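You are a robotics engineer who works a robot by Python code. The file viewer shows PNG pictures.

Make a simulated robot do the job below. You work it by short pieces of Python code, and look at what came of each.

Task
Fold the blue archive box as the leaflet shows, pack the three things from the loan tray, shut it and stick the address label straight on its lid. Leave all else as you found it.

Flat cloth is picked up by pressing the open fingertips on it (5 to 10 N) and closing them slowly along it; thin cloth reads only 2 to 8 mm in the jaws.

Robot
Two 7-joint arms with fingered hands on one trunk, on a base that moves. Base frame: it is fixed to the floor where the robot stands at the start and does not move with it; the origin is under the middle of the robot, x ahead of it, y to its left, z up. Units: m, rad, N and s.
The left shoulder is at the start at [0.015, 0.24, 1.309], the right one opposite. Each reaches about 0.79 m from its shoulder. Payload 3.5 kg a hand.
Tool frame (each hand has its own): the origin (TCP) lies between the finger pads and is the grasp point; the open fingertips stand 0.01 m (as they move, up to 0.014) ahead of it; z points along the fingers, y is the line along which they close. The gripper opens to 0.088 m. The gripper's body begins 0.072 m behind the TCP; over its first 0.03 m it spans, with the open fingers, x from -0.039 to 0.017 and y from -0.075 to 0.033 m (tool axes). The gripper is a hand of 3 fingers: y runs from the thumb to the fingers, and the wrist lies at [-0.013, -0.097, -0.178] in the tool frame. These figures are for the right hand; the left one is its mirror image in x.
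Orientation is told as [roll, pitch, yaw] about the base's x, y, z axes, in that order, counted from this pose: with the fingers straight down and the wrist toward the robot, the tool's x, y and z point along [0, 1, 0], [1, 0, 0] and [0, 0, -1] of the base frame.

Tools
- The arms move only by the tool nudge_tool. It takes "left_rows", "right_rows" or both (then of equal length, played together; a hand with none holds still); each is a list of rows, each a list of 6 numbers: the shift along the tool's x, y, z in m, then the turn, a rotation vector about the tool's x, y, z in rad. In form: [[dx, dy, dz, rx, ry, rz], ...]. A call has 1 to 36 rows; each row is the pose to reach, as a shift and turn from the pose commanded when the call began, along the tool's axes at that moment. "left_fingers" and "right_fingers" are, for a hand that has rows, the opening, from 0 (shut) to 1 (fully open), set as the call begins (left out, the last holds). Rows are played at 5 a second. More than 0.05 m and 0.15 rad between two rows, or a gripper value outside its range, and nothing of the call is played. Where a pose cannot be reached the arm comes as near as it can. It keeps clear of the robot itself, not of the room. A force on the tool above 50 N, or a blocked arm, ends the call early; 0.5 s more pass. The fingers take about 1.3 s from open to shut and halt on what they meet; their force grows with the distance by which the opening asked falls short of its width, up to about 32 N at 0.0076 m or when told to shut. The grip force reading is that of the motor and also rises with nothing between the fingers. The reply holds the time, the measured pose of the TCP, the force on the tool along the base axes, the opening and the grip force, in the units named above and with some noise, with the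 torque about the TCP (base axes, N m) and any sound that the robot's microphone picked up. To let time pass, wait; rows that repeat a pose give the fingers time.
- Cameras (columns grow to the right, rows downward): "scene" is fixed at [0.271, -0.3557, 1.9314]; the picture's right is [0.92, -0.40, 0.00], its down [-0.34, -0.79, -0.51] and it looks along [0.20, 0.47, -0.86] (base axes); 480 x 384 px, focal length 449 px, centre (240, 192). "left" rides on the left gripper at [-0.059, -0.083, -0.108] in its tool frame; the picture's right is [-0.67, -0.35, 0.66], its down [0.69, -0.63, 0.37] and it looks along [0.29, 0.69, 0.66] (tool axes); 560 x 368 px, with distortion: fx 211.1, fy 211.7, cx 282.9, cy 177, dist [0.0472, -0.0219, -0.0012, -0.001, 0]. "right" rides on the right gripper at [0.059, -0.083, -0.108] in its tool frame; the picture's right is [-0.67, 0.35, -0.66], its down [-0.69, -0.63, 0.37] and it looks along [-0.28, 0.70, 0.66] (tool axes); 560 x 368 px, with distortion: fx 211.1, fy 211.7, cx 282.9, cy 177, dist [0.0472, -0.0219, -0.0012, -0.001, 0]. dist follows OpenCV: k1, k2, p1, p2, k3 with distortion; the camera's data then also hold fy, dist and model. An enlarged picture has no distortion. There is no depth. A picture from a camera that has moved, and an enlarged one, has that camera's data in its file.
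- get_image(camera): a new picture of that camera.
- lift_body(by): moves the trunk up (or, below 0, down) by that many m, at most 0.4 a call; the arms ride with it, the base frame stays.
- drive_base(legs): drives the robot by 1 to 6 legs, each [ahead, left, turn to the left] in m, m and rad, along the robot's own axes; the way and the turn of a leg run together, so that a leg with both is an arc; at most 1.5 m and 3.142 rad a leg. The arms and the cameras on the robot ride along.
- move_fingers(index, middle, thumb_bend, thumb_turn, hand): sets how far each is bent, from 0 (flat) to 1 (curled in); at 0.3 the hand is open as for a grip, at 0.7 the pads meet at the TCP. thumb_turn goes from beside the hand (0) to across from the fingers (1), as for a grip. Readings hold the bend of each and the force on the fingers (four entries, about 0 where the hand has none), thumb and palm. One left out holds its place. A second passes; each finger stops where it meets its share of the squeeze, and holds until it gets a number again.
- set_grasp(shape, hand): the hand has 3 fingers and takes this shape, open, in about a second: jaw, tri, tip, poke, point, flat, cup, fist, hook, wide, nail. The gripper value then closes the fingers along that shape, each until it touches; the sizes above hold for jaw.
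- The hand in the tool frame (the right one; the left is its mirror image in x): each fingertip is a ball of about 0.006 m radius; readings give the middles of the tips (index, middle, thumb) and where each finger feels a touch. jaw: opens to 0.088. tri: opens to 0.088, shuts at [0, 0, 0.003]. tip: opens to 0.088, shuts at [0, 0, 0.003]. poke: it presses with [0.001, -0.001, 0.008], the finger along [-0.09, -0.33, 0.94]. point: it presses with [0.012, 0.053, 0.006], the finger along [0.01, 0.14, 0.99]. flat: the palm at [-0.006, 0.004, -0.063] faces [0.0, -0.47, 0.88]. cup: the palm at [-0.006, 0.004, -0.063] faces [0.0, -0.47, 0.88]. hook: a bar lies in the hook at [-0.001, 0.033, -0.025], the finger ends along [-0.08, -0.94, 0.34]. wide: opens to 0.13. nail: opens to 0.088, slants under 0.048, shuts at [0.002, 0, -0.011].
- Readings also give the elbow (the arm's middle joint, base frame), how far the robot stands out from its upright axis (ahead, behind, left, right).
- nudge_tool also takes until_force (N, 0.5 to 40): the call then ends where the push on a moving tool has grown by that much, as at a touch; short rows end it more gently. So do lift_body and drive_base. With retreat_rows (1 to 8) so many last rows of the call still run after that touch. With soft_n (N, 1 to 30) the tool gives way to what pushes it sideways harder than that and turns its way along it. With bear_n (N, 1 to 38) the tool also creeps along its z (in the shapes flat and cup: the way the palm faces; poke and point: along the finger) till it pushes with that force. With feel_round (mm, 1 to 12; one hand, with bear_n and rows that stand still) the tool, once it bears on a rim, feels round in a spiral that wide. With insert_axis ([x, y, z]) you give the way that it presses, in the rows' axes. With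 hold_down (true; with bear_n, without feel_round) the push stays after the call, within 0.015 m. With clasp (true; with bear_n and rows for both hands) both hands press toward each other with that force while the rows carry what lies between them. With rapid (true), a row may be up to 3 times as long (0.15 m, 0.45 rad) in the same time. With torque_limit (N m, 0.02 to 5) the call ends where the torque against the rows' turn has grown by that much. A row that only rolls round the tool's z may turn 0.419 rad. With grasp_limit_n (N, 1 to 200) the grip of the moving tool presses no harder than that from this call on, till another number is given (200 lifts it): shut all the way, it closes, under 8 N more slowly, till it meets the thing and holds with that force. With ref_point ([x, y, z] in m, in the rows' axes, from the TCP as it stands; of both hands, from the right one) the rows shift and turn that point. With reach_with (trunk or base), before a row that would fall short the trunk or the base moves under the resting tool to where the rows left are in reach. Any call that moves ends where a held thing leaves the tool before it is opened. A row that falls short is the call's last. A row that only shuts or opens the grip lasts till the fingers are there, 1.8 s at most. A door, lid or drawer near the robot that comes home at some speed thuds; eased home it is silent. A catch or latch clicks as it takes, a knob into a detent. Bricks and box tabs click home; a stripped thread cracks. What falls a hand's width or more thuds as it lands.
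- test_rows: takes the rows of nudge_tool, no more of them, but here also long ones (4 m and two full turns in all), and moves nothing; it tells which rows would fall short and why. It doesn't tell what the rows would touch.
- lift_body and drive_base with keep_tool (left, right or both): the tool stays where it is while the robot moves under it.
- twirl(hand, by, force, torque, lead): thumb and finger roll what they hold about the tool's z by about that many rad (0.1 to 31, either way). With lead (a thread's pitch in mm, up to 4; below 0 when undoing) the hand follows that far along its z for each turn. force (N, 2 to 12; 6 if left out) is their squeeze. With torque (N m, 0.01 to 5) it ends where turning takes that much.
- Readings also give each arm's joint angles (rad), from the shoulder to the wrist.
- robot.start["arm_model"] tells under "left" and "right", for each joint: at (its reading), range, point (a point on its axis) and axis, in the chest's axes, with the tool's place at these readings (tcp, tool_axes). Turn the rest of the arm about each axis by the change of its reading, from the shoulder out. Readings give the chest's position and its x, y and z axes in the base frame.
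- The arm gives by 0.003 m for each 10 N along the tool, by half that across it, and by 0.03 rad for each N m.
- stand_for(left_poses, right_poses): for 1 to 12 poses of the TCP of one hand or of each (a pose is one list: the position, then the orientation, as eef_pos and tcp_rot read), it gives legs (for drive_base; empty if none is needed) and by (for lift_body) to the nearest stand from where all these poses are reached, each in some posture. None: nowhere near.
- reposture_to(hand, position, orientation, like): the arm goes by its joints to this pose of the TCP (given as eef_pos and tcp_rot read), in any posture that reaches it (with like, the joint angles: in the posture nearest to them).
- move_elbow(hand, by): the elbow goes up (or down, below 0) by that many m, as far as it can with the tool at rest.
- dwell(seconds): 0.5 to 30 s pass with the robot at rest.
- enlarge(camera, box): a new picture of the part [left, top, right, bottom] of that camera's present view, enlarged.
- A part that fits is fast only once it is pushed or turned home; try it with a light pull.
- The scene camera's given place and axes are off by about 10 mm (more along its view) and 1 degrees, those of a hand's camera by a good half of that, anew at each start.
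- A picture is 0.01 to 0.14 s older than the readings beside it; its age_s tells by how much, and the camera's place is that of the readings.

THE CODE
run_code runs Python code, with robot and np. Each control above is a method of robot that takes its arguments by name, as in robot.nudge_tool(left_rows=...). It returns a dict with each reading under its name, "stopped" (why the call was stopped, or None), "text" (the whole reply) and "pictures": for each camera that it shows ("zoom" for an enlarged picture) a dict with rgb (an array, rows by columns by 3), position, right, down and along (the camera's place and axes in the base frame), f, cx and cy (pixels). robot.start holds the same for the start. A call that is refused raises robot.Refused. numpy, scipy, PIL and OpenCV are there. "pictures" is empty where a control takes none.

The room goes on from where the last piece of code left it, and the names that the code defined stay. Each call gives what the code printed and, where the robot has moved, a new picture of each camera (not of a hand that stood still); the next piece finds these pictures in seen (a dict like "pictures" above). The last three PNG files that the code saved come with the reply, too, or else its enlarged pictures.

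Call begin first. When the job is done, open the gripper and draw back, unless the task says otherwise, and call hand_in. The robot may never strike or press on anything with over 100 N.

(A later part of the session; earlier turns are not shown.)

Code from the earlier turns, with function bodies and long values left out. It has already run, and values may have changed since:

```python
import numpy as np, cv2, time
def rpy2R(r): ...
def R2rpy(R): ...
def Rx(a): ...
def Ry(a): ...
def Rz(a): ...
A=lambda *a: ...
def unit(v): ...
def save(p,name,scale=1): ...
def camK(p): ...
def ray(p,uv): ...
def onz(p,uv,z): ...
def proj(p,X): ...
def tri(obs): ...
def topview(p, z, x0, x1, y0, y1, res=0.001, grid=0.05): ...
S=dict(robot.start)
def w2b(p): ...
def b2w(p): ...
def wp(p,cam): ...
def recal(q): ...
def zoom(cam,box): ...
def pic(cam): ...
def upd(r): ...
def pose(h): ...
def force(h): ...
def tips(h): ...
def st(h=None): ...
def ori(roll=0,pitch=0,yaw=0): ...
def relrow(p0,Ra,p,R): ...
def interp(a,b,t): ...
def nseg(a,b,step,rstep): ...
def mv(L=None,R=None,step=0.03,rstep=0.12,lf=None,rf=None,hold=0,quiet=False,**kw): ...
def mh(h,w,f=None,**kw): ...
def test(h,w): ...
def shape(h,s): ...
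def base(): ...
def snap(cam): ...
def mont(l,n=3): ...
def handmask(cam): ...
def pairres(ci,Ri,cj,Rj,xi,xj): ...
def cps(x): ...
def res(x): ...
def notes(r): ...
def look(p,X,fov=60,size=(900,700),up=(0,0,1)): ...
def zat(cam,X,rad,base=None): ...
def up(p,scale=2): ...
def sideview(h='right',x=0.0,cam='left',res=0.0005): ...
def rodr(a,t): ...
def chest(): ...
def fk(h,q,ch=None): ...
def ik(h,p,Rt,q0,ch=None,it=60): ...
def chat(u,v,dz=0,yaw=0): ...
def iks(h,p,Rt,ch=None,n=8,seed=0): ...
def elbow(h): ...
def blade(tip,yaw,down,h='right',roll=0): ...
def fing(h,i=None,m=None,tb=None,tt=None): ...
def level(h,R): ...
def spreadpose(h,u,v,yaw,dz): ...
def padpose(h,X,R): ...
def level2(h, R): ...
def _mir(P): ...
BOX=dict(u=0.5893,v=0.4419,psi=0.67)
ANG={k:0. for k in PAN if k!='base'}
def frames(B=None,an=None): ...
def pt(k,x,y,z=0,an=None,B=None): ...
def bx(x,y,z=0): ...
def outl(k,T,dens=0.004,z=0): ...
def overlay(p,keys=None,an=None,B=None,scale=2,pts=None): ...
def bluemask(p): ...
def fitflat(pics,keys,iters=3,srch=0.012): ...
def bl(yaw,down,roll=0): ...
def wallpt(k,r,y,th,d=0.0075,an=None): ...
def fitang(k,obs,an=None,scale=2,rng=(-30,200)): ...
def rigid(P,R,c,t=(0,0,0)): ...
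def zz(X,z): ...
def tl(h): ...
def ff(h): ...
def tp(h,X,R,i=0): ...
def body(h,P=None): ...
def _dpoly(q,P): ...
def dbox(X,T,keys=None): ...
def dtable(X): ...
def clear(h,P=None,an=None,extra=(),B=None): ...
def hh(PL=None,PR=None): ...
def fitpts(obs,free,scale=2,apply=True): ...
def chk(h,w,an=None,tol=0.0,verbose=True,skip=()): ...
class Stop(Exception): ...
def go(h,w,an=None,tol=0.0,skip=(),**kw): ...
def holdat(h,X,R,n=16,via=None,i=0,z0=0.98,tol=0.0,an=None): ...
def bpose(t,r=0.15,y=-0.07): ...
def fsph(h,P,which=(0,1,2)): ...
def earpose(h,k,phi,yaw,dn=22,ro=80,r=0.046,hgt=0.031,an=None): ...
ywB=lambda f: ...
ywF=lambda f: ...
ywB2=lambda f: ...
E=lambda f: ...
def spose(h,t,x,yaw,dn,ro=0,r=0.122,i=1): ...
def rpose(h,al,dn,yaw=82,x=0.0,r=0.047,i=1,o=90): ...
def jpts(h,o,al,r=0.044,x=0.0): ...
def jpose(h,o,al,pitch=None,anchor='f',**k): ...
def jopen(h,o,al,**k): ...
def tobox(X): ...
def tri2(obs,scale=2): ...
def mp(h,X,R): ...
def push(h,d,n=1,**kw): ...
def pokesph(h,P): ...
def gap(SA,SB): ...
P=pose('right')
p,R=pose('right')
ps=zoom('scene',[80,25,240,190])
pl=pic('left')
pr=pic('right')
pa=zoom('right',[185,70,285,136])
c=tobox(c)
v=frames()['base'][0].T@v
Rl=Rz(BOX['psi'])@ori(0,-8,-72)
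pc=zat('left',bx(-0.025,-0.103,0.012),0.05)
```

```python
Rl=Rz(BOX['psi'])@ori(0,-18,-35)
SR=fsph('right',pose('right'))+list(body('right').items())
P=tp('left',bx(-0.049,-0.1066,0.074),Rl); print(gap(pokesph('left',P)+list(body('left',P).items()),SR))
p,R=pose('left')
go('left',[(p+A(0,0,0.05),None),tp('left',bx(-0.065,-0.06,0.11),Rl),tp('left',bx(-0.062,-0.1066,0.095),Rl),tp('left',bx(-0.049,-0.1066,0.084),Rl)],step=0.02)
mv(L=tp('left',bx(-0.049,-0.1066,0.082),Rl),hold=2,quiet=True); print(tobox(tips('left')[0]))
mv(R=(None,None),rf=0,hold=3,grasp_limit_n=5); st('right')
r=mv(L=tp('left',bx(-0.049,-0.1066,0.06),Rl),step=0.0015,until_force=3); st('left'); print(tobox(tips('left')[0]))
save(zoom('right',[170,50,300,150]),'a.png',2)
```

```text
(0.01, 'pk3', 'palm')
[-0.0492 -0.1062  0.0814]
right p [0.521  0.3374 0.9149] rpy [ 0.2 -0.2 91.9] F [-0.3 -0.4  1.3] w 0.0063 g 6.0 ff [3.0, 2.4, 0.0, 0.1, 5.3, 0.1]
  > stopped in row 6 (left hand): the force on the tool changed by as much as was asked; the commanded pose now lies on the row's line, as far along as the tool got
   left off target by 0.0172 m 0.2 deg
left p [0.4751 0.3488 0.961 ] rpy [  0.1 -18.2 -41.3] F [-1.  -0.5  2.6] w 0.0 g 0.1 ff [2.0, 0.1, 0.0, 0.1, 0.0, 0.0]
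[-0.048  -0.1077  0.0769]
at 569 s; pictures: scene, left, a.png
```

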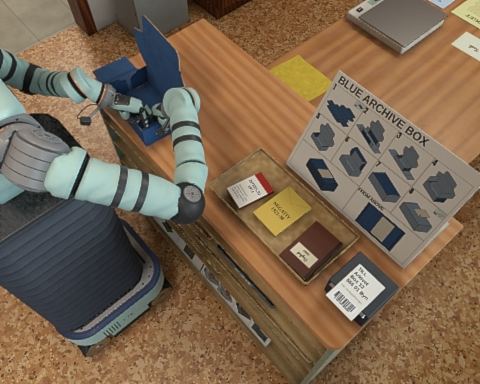

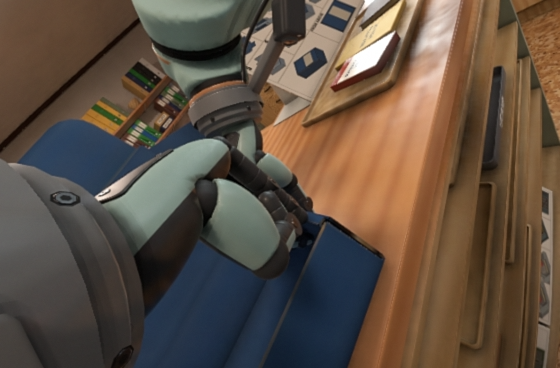

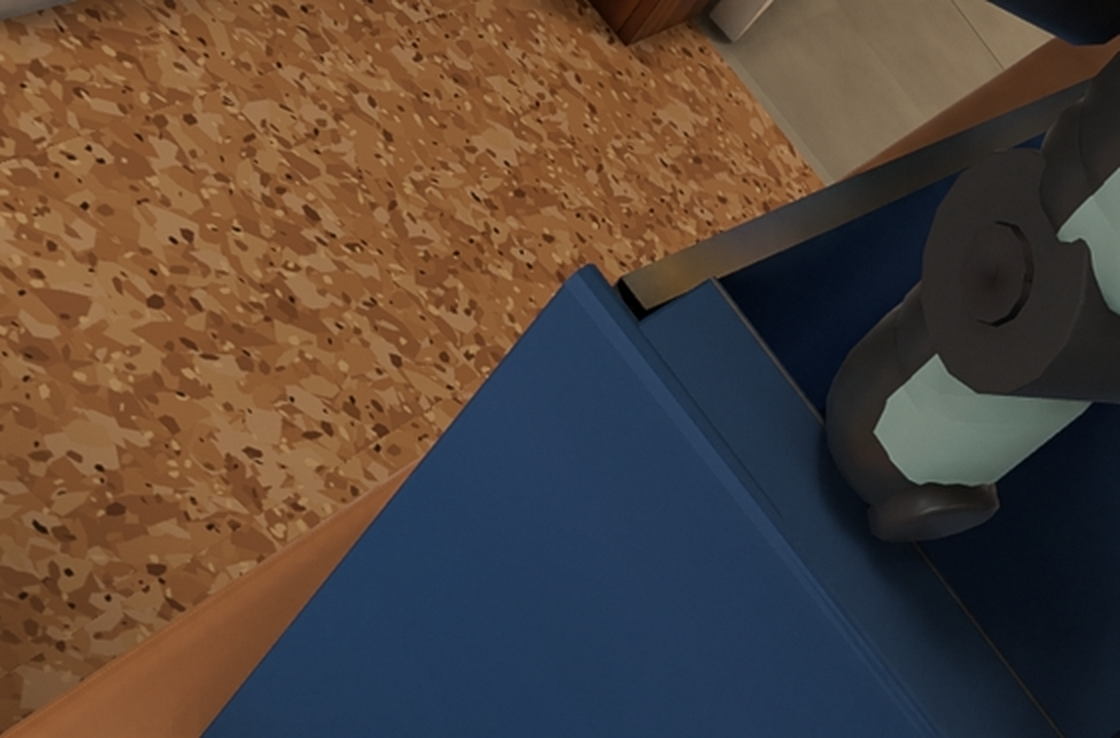

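```python
for k in range(12):
    r=push('left',(0,0,-0.0015),2); t=tobox(tips('left')[0])
    print(k,np.round(force('left'),1),ff('left')[:2],t,'R',np.round(force('right'),1),S['right_width'])
    if force('left')[2]>24 or 'click' in r['text'] or r['stopped'] or t[2]<0.066: break
save(zoom('right',[170,50,300,150]),'a.png',2)
```

```text
0 [-0.4  0.   2.8] [3.5, 0.0] [-0.0481 -0.1077  0.0768] R [0.5 1.6 2.4] 0.007
1 [-0.4  3.3  6.2] [6.6, 0.1] [-0.0474 -0.1089  0.0765] R [ 0.1 -0.3  1.2] 0.0071
2 [-0.1  0.7 10.1] [10.2, 0.0] [-0.0474 -0.1071  0.0768] R [1.1 0.4 0.1] 0.0071
  > heard: click, click
3 [ 4.6 -2.5 10.8] [12.2, 0.0] [-0.048  -0.1059  0.0772] R [ 0.2  1.6 -0.4] 0.0071
at 574 s; pictures: scene, a.png
```

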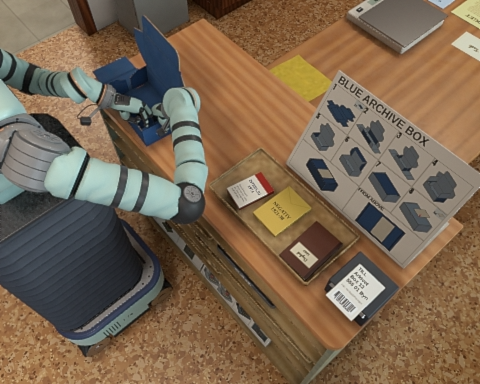

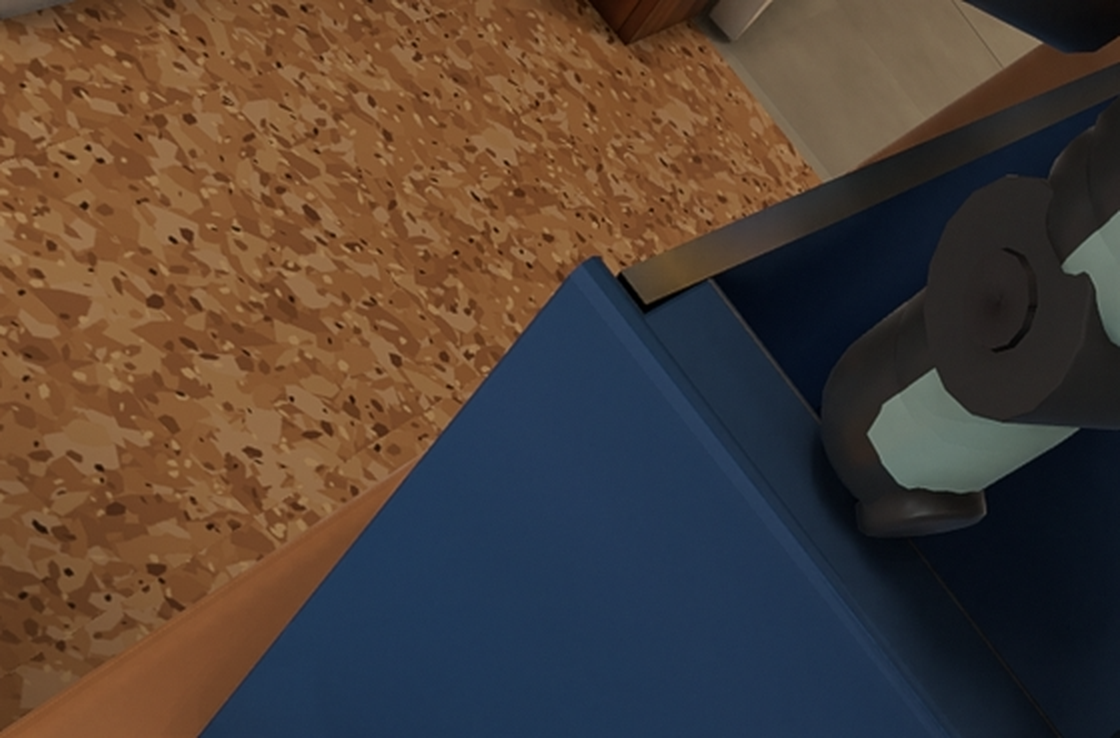

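```python
for k in range(3):
    r=push('left',(0,0,-0.0015),2); t=tobox(tips('left')[0]); print(k,np.round(force('left'),1),ff('left')[:2],t)
    if force('left')[2]>18 or r['stopped']: break
p,R=pose('left'); mv(L=[(p+A(0,0,0.02),None),(p+A(-0.015,0.01,0.04),None)],step=0.01,quiet=True)
Rl=Rz(BOX['psi'])@ori(0,-8,-72)
go('left',[(bx(-0.02,0.02,0.12),Rl),(bx(0.0,0.015,0.065),Rl)],step=0.02)
mv(R=(None,None),rf=0.45,hold=4,grasp_limit_n=200); st('right')
pc=zat('left',bx(-0.015,-0.103,0.02),0.07); save(pc,'a.png',2); save(zoom('right',[170,50,300,150]),'b.png',2)
```

```text
0 [ 3.6 -6.2 16.1] [16.8, 0.1] [-0.0519 -0.1061  0.0741]
1 [ 1.9 -6.5 17.4] [18.7, 0.0] [-0.0538 -0.1077  0.0764]
2 [ 4.5 -5.8 23. ] [23.6, 0.1] [-0.0538 -0.1077  0.076 ]
right p [0.5195 0.3376 0.9138] rpy [ 0.2 -0.1 91.9] F [-0.3 -1.  -0.3] w 0.0378 g 0.0 ff [0.0, 0.0, 0.0, 0.0, 0.1, 0.0]
at 583 s; pictures: scene, right, left, a.png, b.png
```

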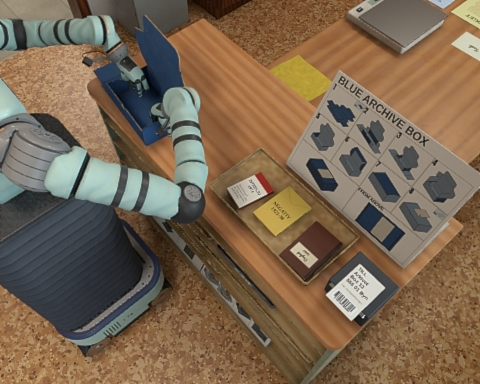

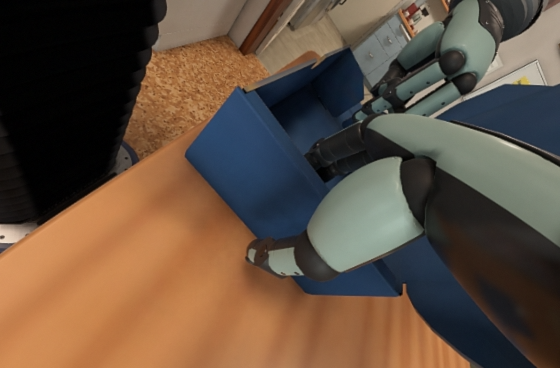

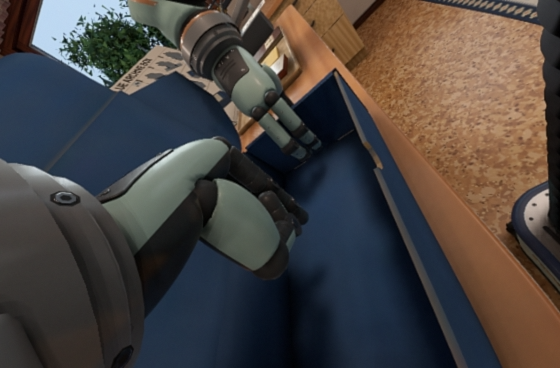

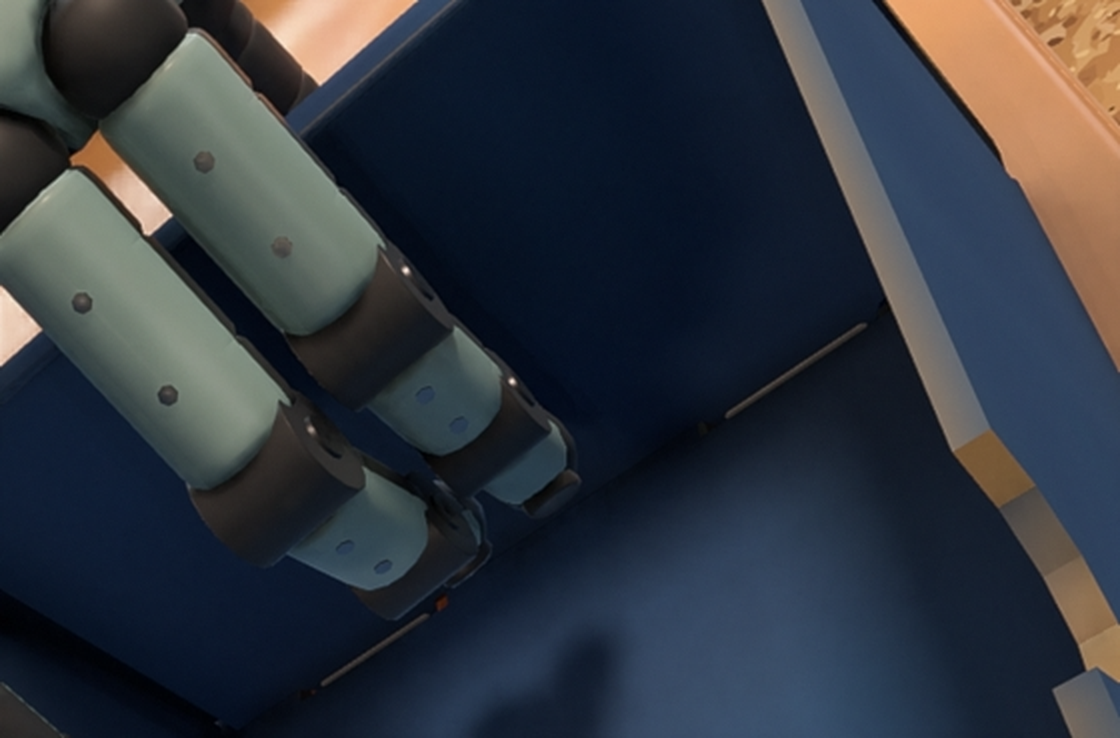

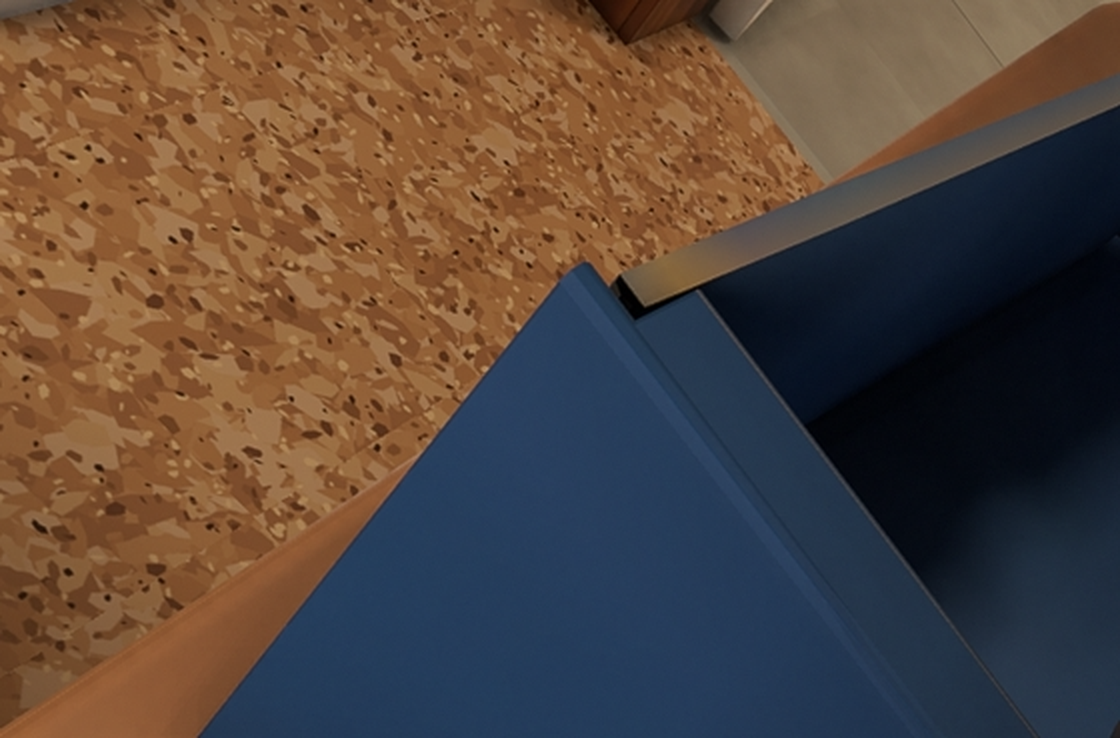

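```python
ANG.update(sR=70,iR=110)
p,R=pose('left'); go('left',[(p+A(0,0,0.06),None),((0.50,0.66,1.04),ori(0,-5,-70))],step=0.025)
p,R=pose('right'); go('right',[(p+A(0,0,0.075),None),((0.48,0.30,1.03),ori(0,-5,70))],step=0.02,tol=-0.01)
ps=zoom('scene',[80,25,240,190]); pl=pic('left'); pr=pic('right')
fitflat([ps,pl,pr],['oL','iL'],srch=0.012,iters=4)
pc=zat('left',bx(0,0.11,0.03),0.1); save(overlay(pc,keys=['base','eFL','eBL','oL']),'a.png'); pa=zat('right',bx(0,0.10,0.03),0.1); save(overlay(pa,keys=['base','eFL','eBL','F','B']),'b.png')
shape('right','poke'); shape('left','flat'); print(tl('right'),tl('left'))
```

```text
fit {'u': 0.532, 'v': 0.4497, 'psi': -6.6488} 90 grow -0.0003 med 0.0004
[[ 0.0013 -0.0021  0.0023]
 [-0.0066 -0.0038 -0.0388]
 [ 0.0051 -0.0028 -0.0351]] [[-0.0084  0.0791 -0.0185]
 [ 0.0089  0.0815 -0.0105]
 [-0.0376  0.0461 -0.0381]]
at 591 s; pictures: scene, right, left, a.png, b.png
```

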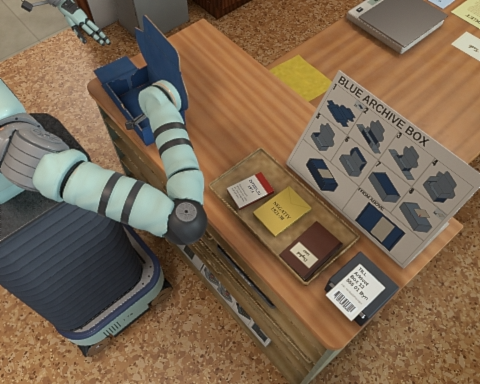

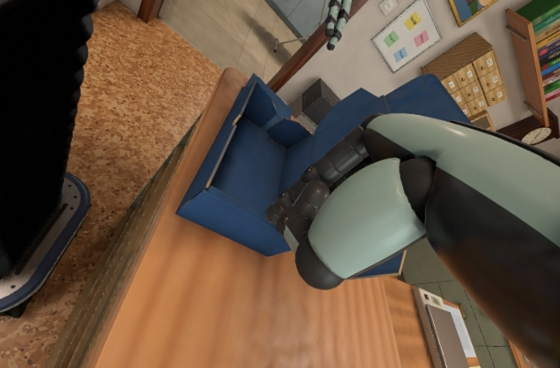

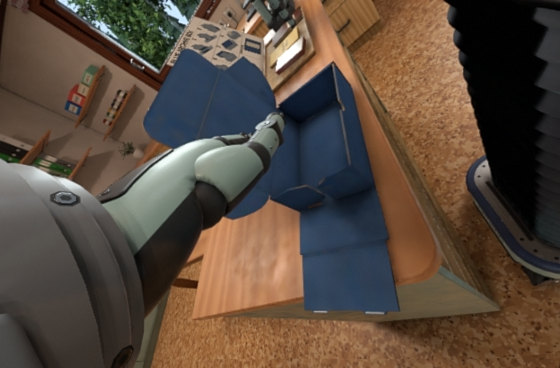

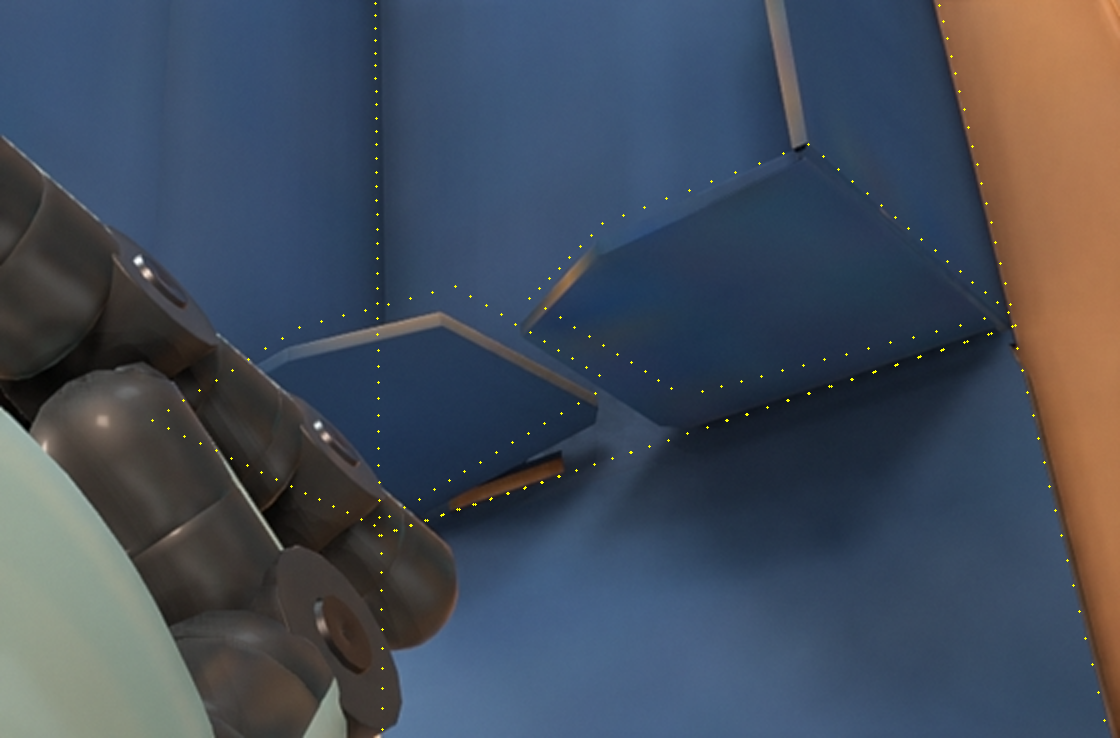

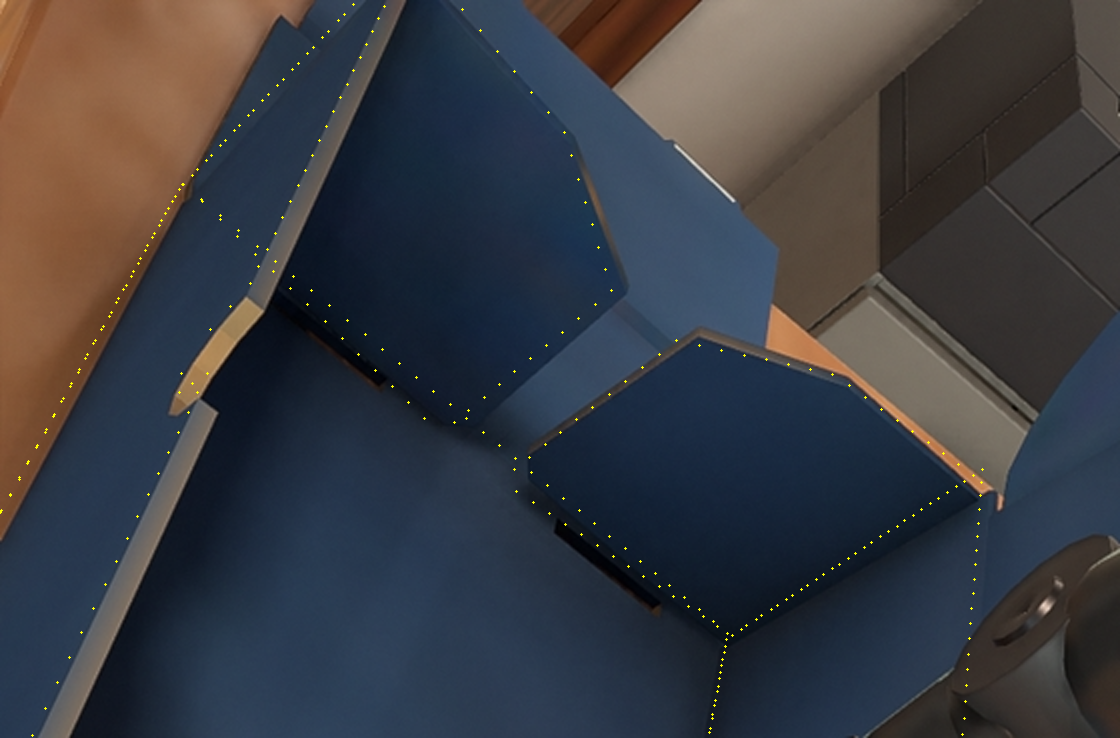

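```python
ANG.update(eFL=91,eBL=95,F=92.5)
Rr=Rz(BOX['psi'])@ori(0,-3,82); X=bx(-0.010,-0.022)
print(clear('right',tp('right',zz(X,0.888),Rr),extra=pokesph('right',tp('right',zz(X,0.888),Rr))[1:]))
holdat('right',X,Rr,n=18,z0=1.0)
WA=[(-6,0.17,55,0),(-6,0.131,55,0),(0,0.131,55,0),(10,0.130,55,0),(20,0.124,58,2),(30,0.12,60,6),(45,0.12,64,10),(60,0.12,70,14),(70,0.12,74,17),(80,0.12,78,20),(90,0.12,80,22)]
W=[spose('left',t,0.003,yw,dn,r=r_) for t,r_,yw,dn in WA]
for w,P in zip(WA,W): print(w,P[0]+P[1]@tl('left')[1],clear('left',P,{'oL':max(w[0],0)},extra=[e for e in fsph('left',P) if e[0] not in('f1_1.0',)])[:2])
go('left',[tp('left',(0.54,0.73,0.97),bl(-62,20),1),tp('left',(0.55,0.745,0.90),bl(-62,5),1),W[0]],step=0.025); print(tips('left')[1],elbow('left'))
go('left',W[1:2],step=0.01); print(tips('left')[1])
r=mv(L=W[2:9],step=0.008,rstep=0.08,hold=1); st()
an={'oL':65,'sL':6,'iL':5}
pr=pic('right'); save(overlay(pr,an=an,keys=['oL','sL','iL','dL']),'b.png'); pl=pic('left'); save(overlay(pl,an=an,keys=['oL','sL','iL','dL']),'c.png')
```

```text
[(0.004, 'flange', 'sR'), (0.015, 'wrist0', 'iR'), (0.019, 'pk6', 'base')]
right p [0.5222 0.4281 0.8905] rpy [-0.3 -3.7 75.3] F [-2.6  2.9 17.6] w 0.0 g 0.0 ff [17.9, 0.0, 0.0, 0.1, 0.1, 0.0]
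  tip [0.5208 0.4282 0.8876]
(-6, 0.17, 55, 0) [0.5674 0.7274 0.8553] [(0.027, 'f0_1.0', 'iL'), (0.04, 'f0_0.7', 'iL')]
(-6, 0.131, 55, 0) [0.5629 0.6889 0.8594] [(0.007, 'f0_1.0', 'table'), (0.018, 'f1_0.7', 'iL')]
(0, 0.131, 55, 0) [0.5631 0.6905 0.873 ] [(0.003, 'f0_1.0', 'iL'), (0.005, 'f0_0.7', 'iL')]
(10, 0.13, 55, 0) [0.5629 0.689  0.8957] [(0.002, 'f0_1.0', 'iL'), (0.008, 'f0_0.7', 'iL')]
(20, 0.124, 58, 2) [0.5617 0.679  0.9159] [(0.001, 'f0_1.0', 'iL'), (0.009, 'f0_0.7', 'iL')]
(30, 0.12, 60, 6) [0.5604 0.6678 0.9341] [(0.0, 'f0_1.0', 'iL'), (0.01, 'f0_0.7', 'iL')]
(45, 0.12, 64, 10) [0.5584 0.6506 0.9603] [(0.0, 'f0_1.0', 'iL'), (0.013, 'f0_0.7', 'iL')]
(60, 0.12, 70, 14) [0.5557 0.6273 0.9812] [(0.002, 'f0_1.0', 'iL'), (0.018, 'f0_0.7', 'iL')]
(70, 0.12, 74, 17) [0.5536 0.6091 0.9914] [(0.003, 'f0_1.0', 'iL'), (0.02, 'f1_0.7', 'iL')]
(80, 0.12, 78, 20) [0.5513 0.5894 0.9982] [(0.005, 'f0_1.0', 'iL'), (0.022, 'f1_0.7', 'iL')]
(90, 0.12, 80, 22) [0.5489 0.5688 1.0015] [(0.006, 'f0_1.0', 'iL'), (0.023, 'f1_0.7', 'iL')]
[0.5681 0.725  0.8535] [0.2468 0.8196 0.9833]
[0.5648 0.6906 0.8601]
left p [0.5319 0.6731 0.9324] rpy [ -0.1 -30.3 -80.5] F [-0.   1.3 -0.3] w 0.0807 g 0.1 ff [0.1, 0.7, 0.0, 0.0, 0.0, 0.0]
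right p [0.5242 0.4265 0.887 ] rpy [-0.2 -3.2 75.5] F [2.4 0.3 7.4] w 0.0 g 0.1 ff [7.8, 0.0, 0.0, 0.1, 0.1, 0.0]
at 609 s; pictures: scene, right, left, b.png, c.png
```

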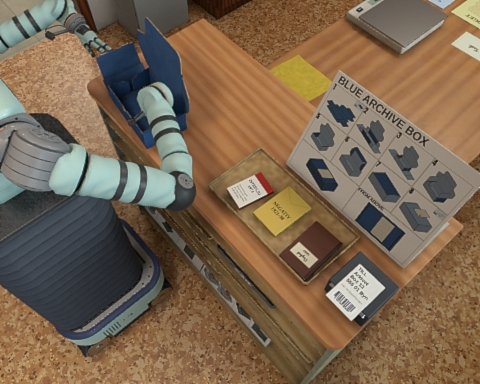

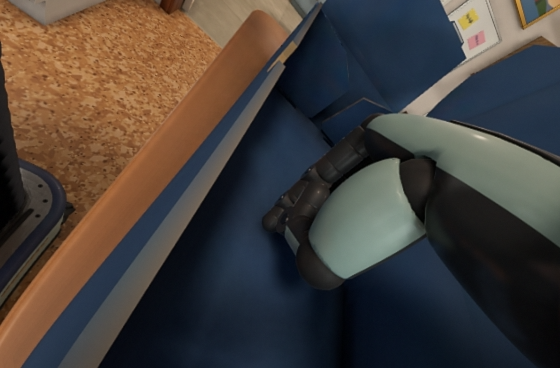

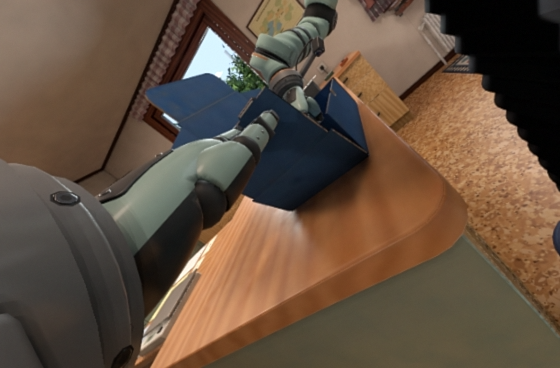

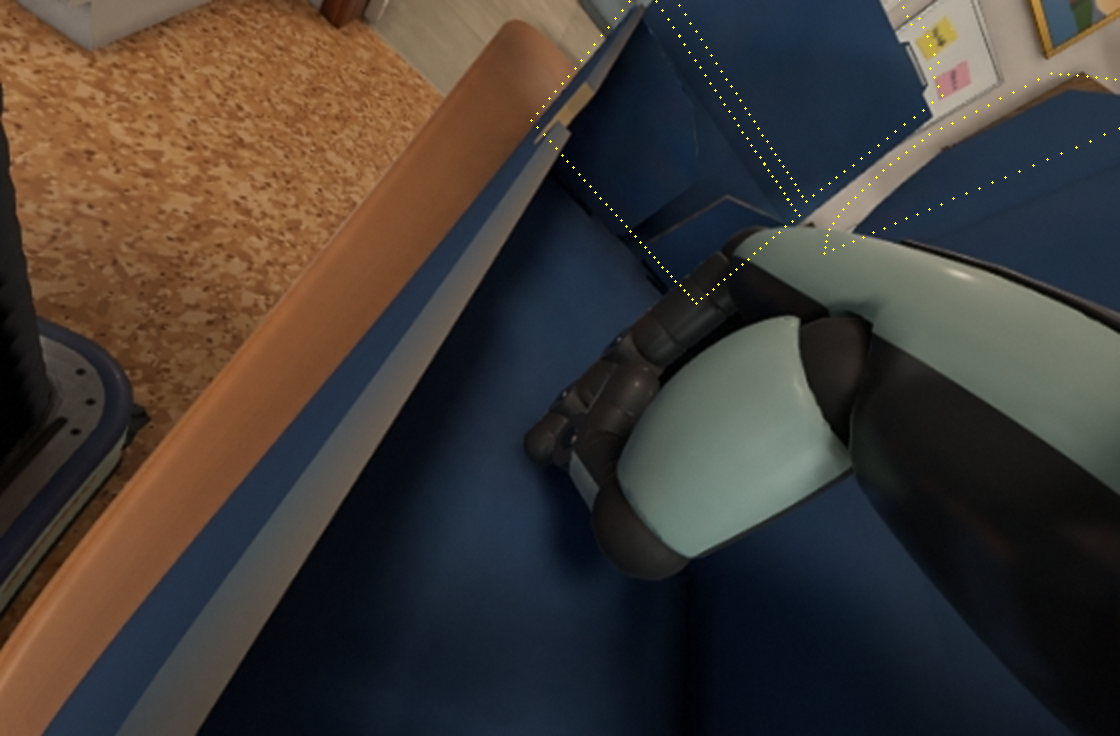

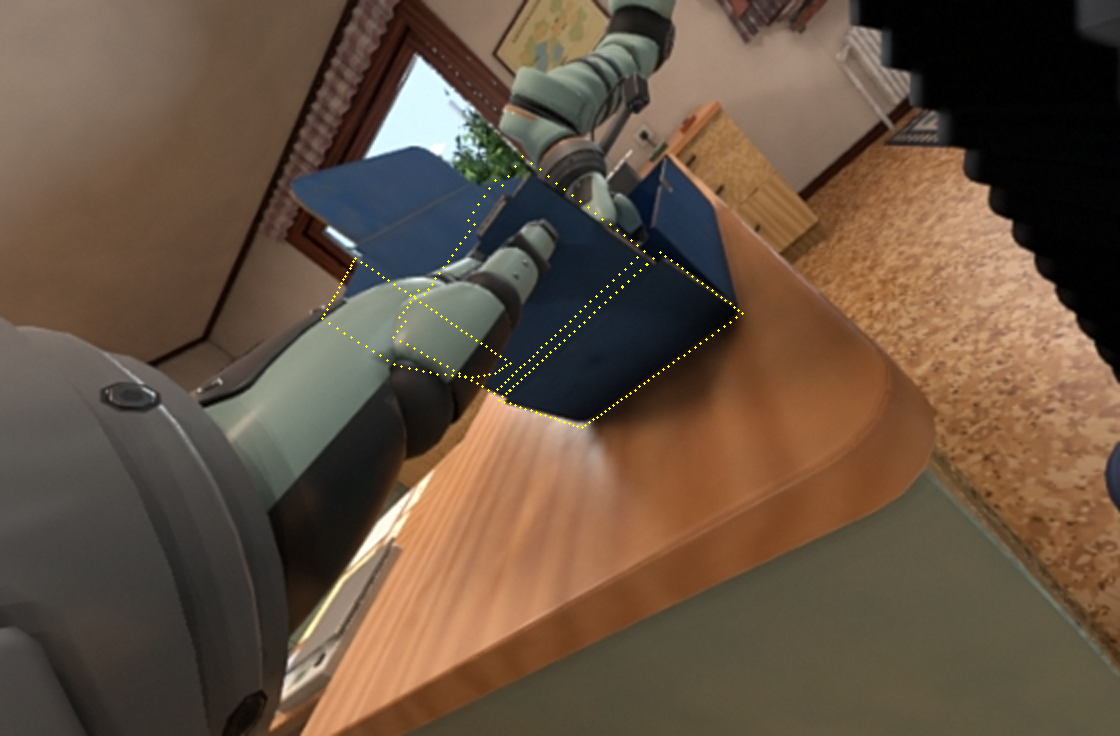

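```python
mv(R=(None,None),hold=4,bear_n=15,quiet=True); st('right')
r=mv(L=W[9:],step=0.008,rstep=0.08,hold=1); st('left')
WB=[rpose('left',al,np.interp(al,[0,90,120],[22,45,55]),x=0.003) for al in range(8,81,8)]
r=mv(L=WB,step=0.006,rstep=0.08,hold=2); st()
an={'oL':90,'sL':40,'iL':40}
pl=zat('left',bx(-0.04,0.105,0.06),0.06); save(pl,'a.png',2); pr=pic('right'); save(overlay(pr,an=an,keys=['oL','sL','iL','F']),'b.png')
```

```text
right p [0.5241 0.4261 0.887 ] rpy [-0.3 -3.2 75.5] F [ 0.5  3.4 17.3] w 0.0 g 0.0 ff [17.3, 0.1, 0.1, 0.0, 0.0, 0.0]
left p [0.5342 0.6415 0.9502] rpy [ -0.1 -25.2 -86.5] F [0.7 0.3 0.6] w 0.0807 g 0.1 ff [0.1, 0.7, 0.0, 0.0, 0.0, 0.0]
left p [0.5326 0.5977 0.9514] rpy [  0.5  -4.9 -88.8] F [-0.2 -0.3  2. ] w 0.0807 g 0.0 ff [0.1, 1.8, 0.0, 0.0, 0.0, 0.1]
right p [0.5233 0.4267 0.8873] rpy [-0.3 -3.2 75.3] F [-0.5  0.8 17.5] w 0.0 g 0.0 ff [17.2, 0.0, 0.0, 0.0, 0.0, 0.1]
at 615 s; pictures: scene, left, a.png, b.png
```

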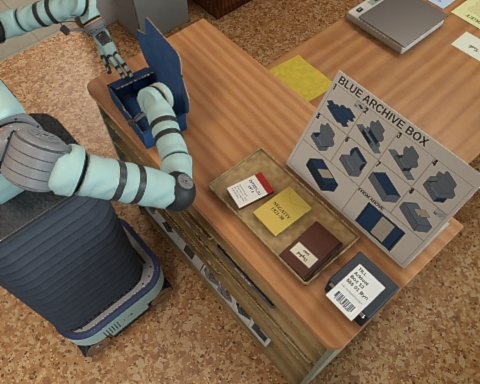

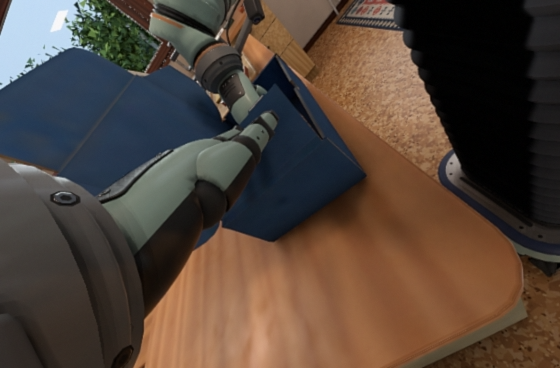

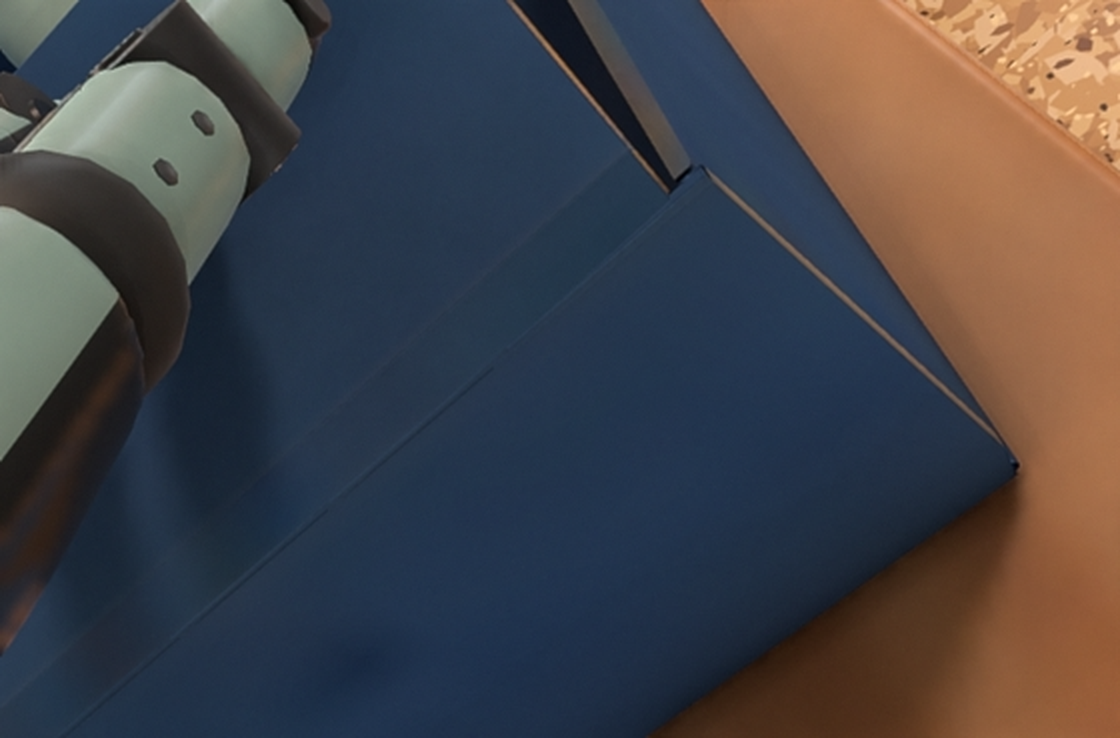

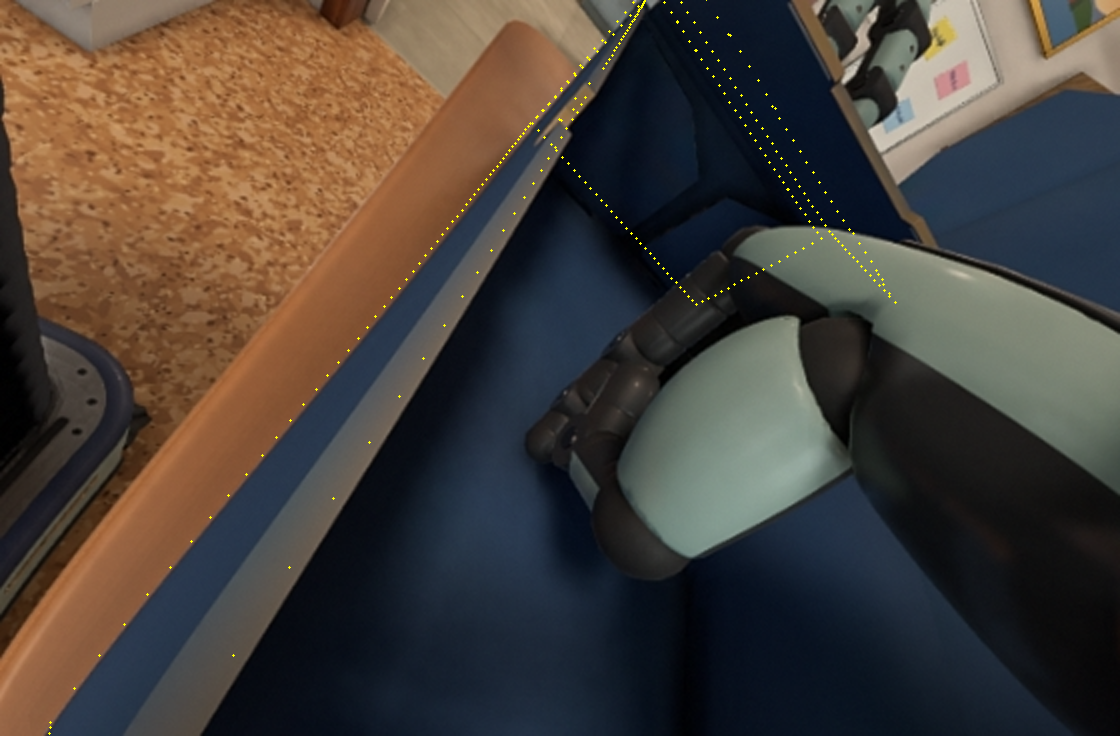

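```python
WB=[rpose('left',al,np.interp(al,[0,90,120],[22,45,55]),x=0.003) for al in range(88,113,8)]
r=mv(L=WB,step=0.005,rstep=0.08,hold=2); st()
pl=zat('left',bx(-0.04,0.09,0.06),0.06); save(pl,'a.png',2)
WB=[rpose('left',al,np.interp(al,[0,90,120],[22,45,55]),x=0.003) for al in (100,85,70,55,40,25)]
r=mv(L=WB,step=0.012,rstep=0.1)
P=pose('left'); mv(L=[(P[0]+A(0,0.03,0.04),None),(bx(-0.01,0.17,0.16),Rz(BOX['psi'])@ori(0,0,-84))],step=0.02)
shape('left','jaw'); mv(L=(None,None),lf=0.64,hold=3); print(tl('left'))
an={'oL':64,'sL':55,'iL':15}
pl=pic('left'); save(overlay(pl,an=an,keys=['oL','sL','iL','F']),'b.png')
ps=zoom('scene',[90,50,180,130]); save(overlay(ps,an=an,keys=['oL','sL','iL','F','B']),'c.png')
```

```text
left p [0.5304 0.6007 0.9321] rpy [ -0.3   5.4 -88.6] F [-0.8 -1.3  4.2] w 0.0807 g 0.0 ff [0.1, 4.2, 0.0, 0.1, 0.0, 0.0]
right p [0.5234 0.4266 0.8869] rpy [-0.3 -3.2 75.3] F [ 0.6  2.5 16.5] w 0.0 g 0.1 ff [16.6, 0.0, 0.1, 0.0, 0.1, 0.0]
[[-0.0053  0.0343  0.0026]
 [ 0.0098  0.034   0.002 ]
 [-0.0002 -0.0351  0.0033]]
at 624 s; pictures: scene, left, a.png, b.png, c.png
```

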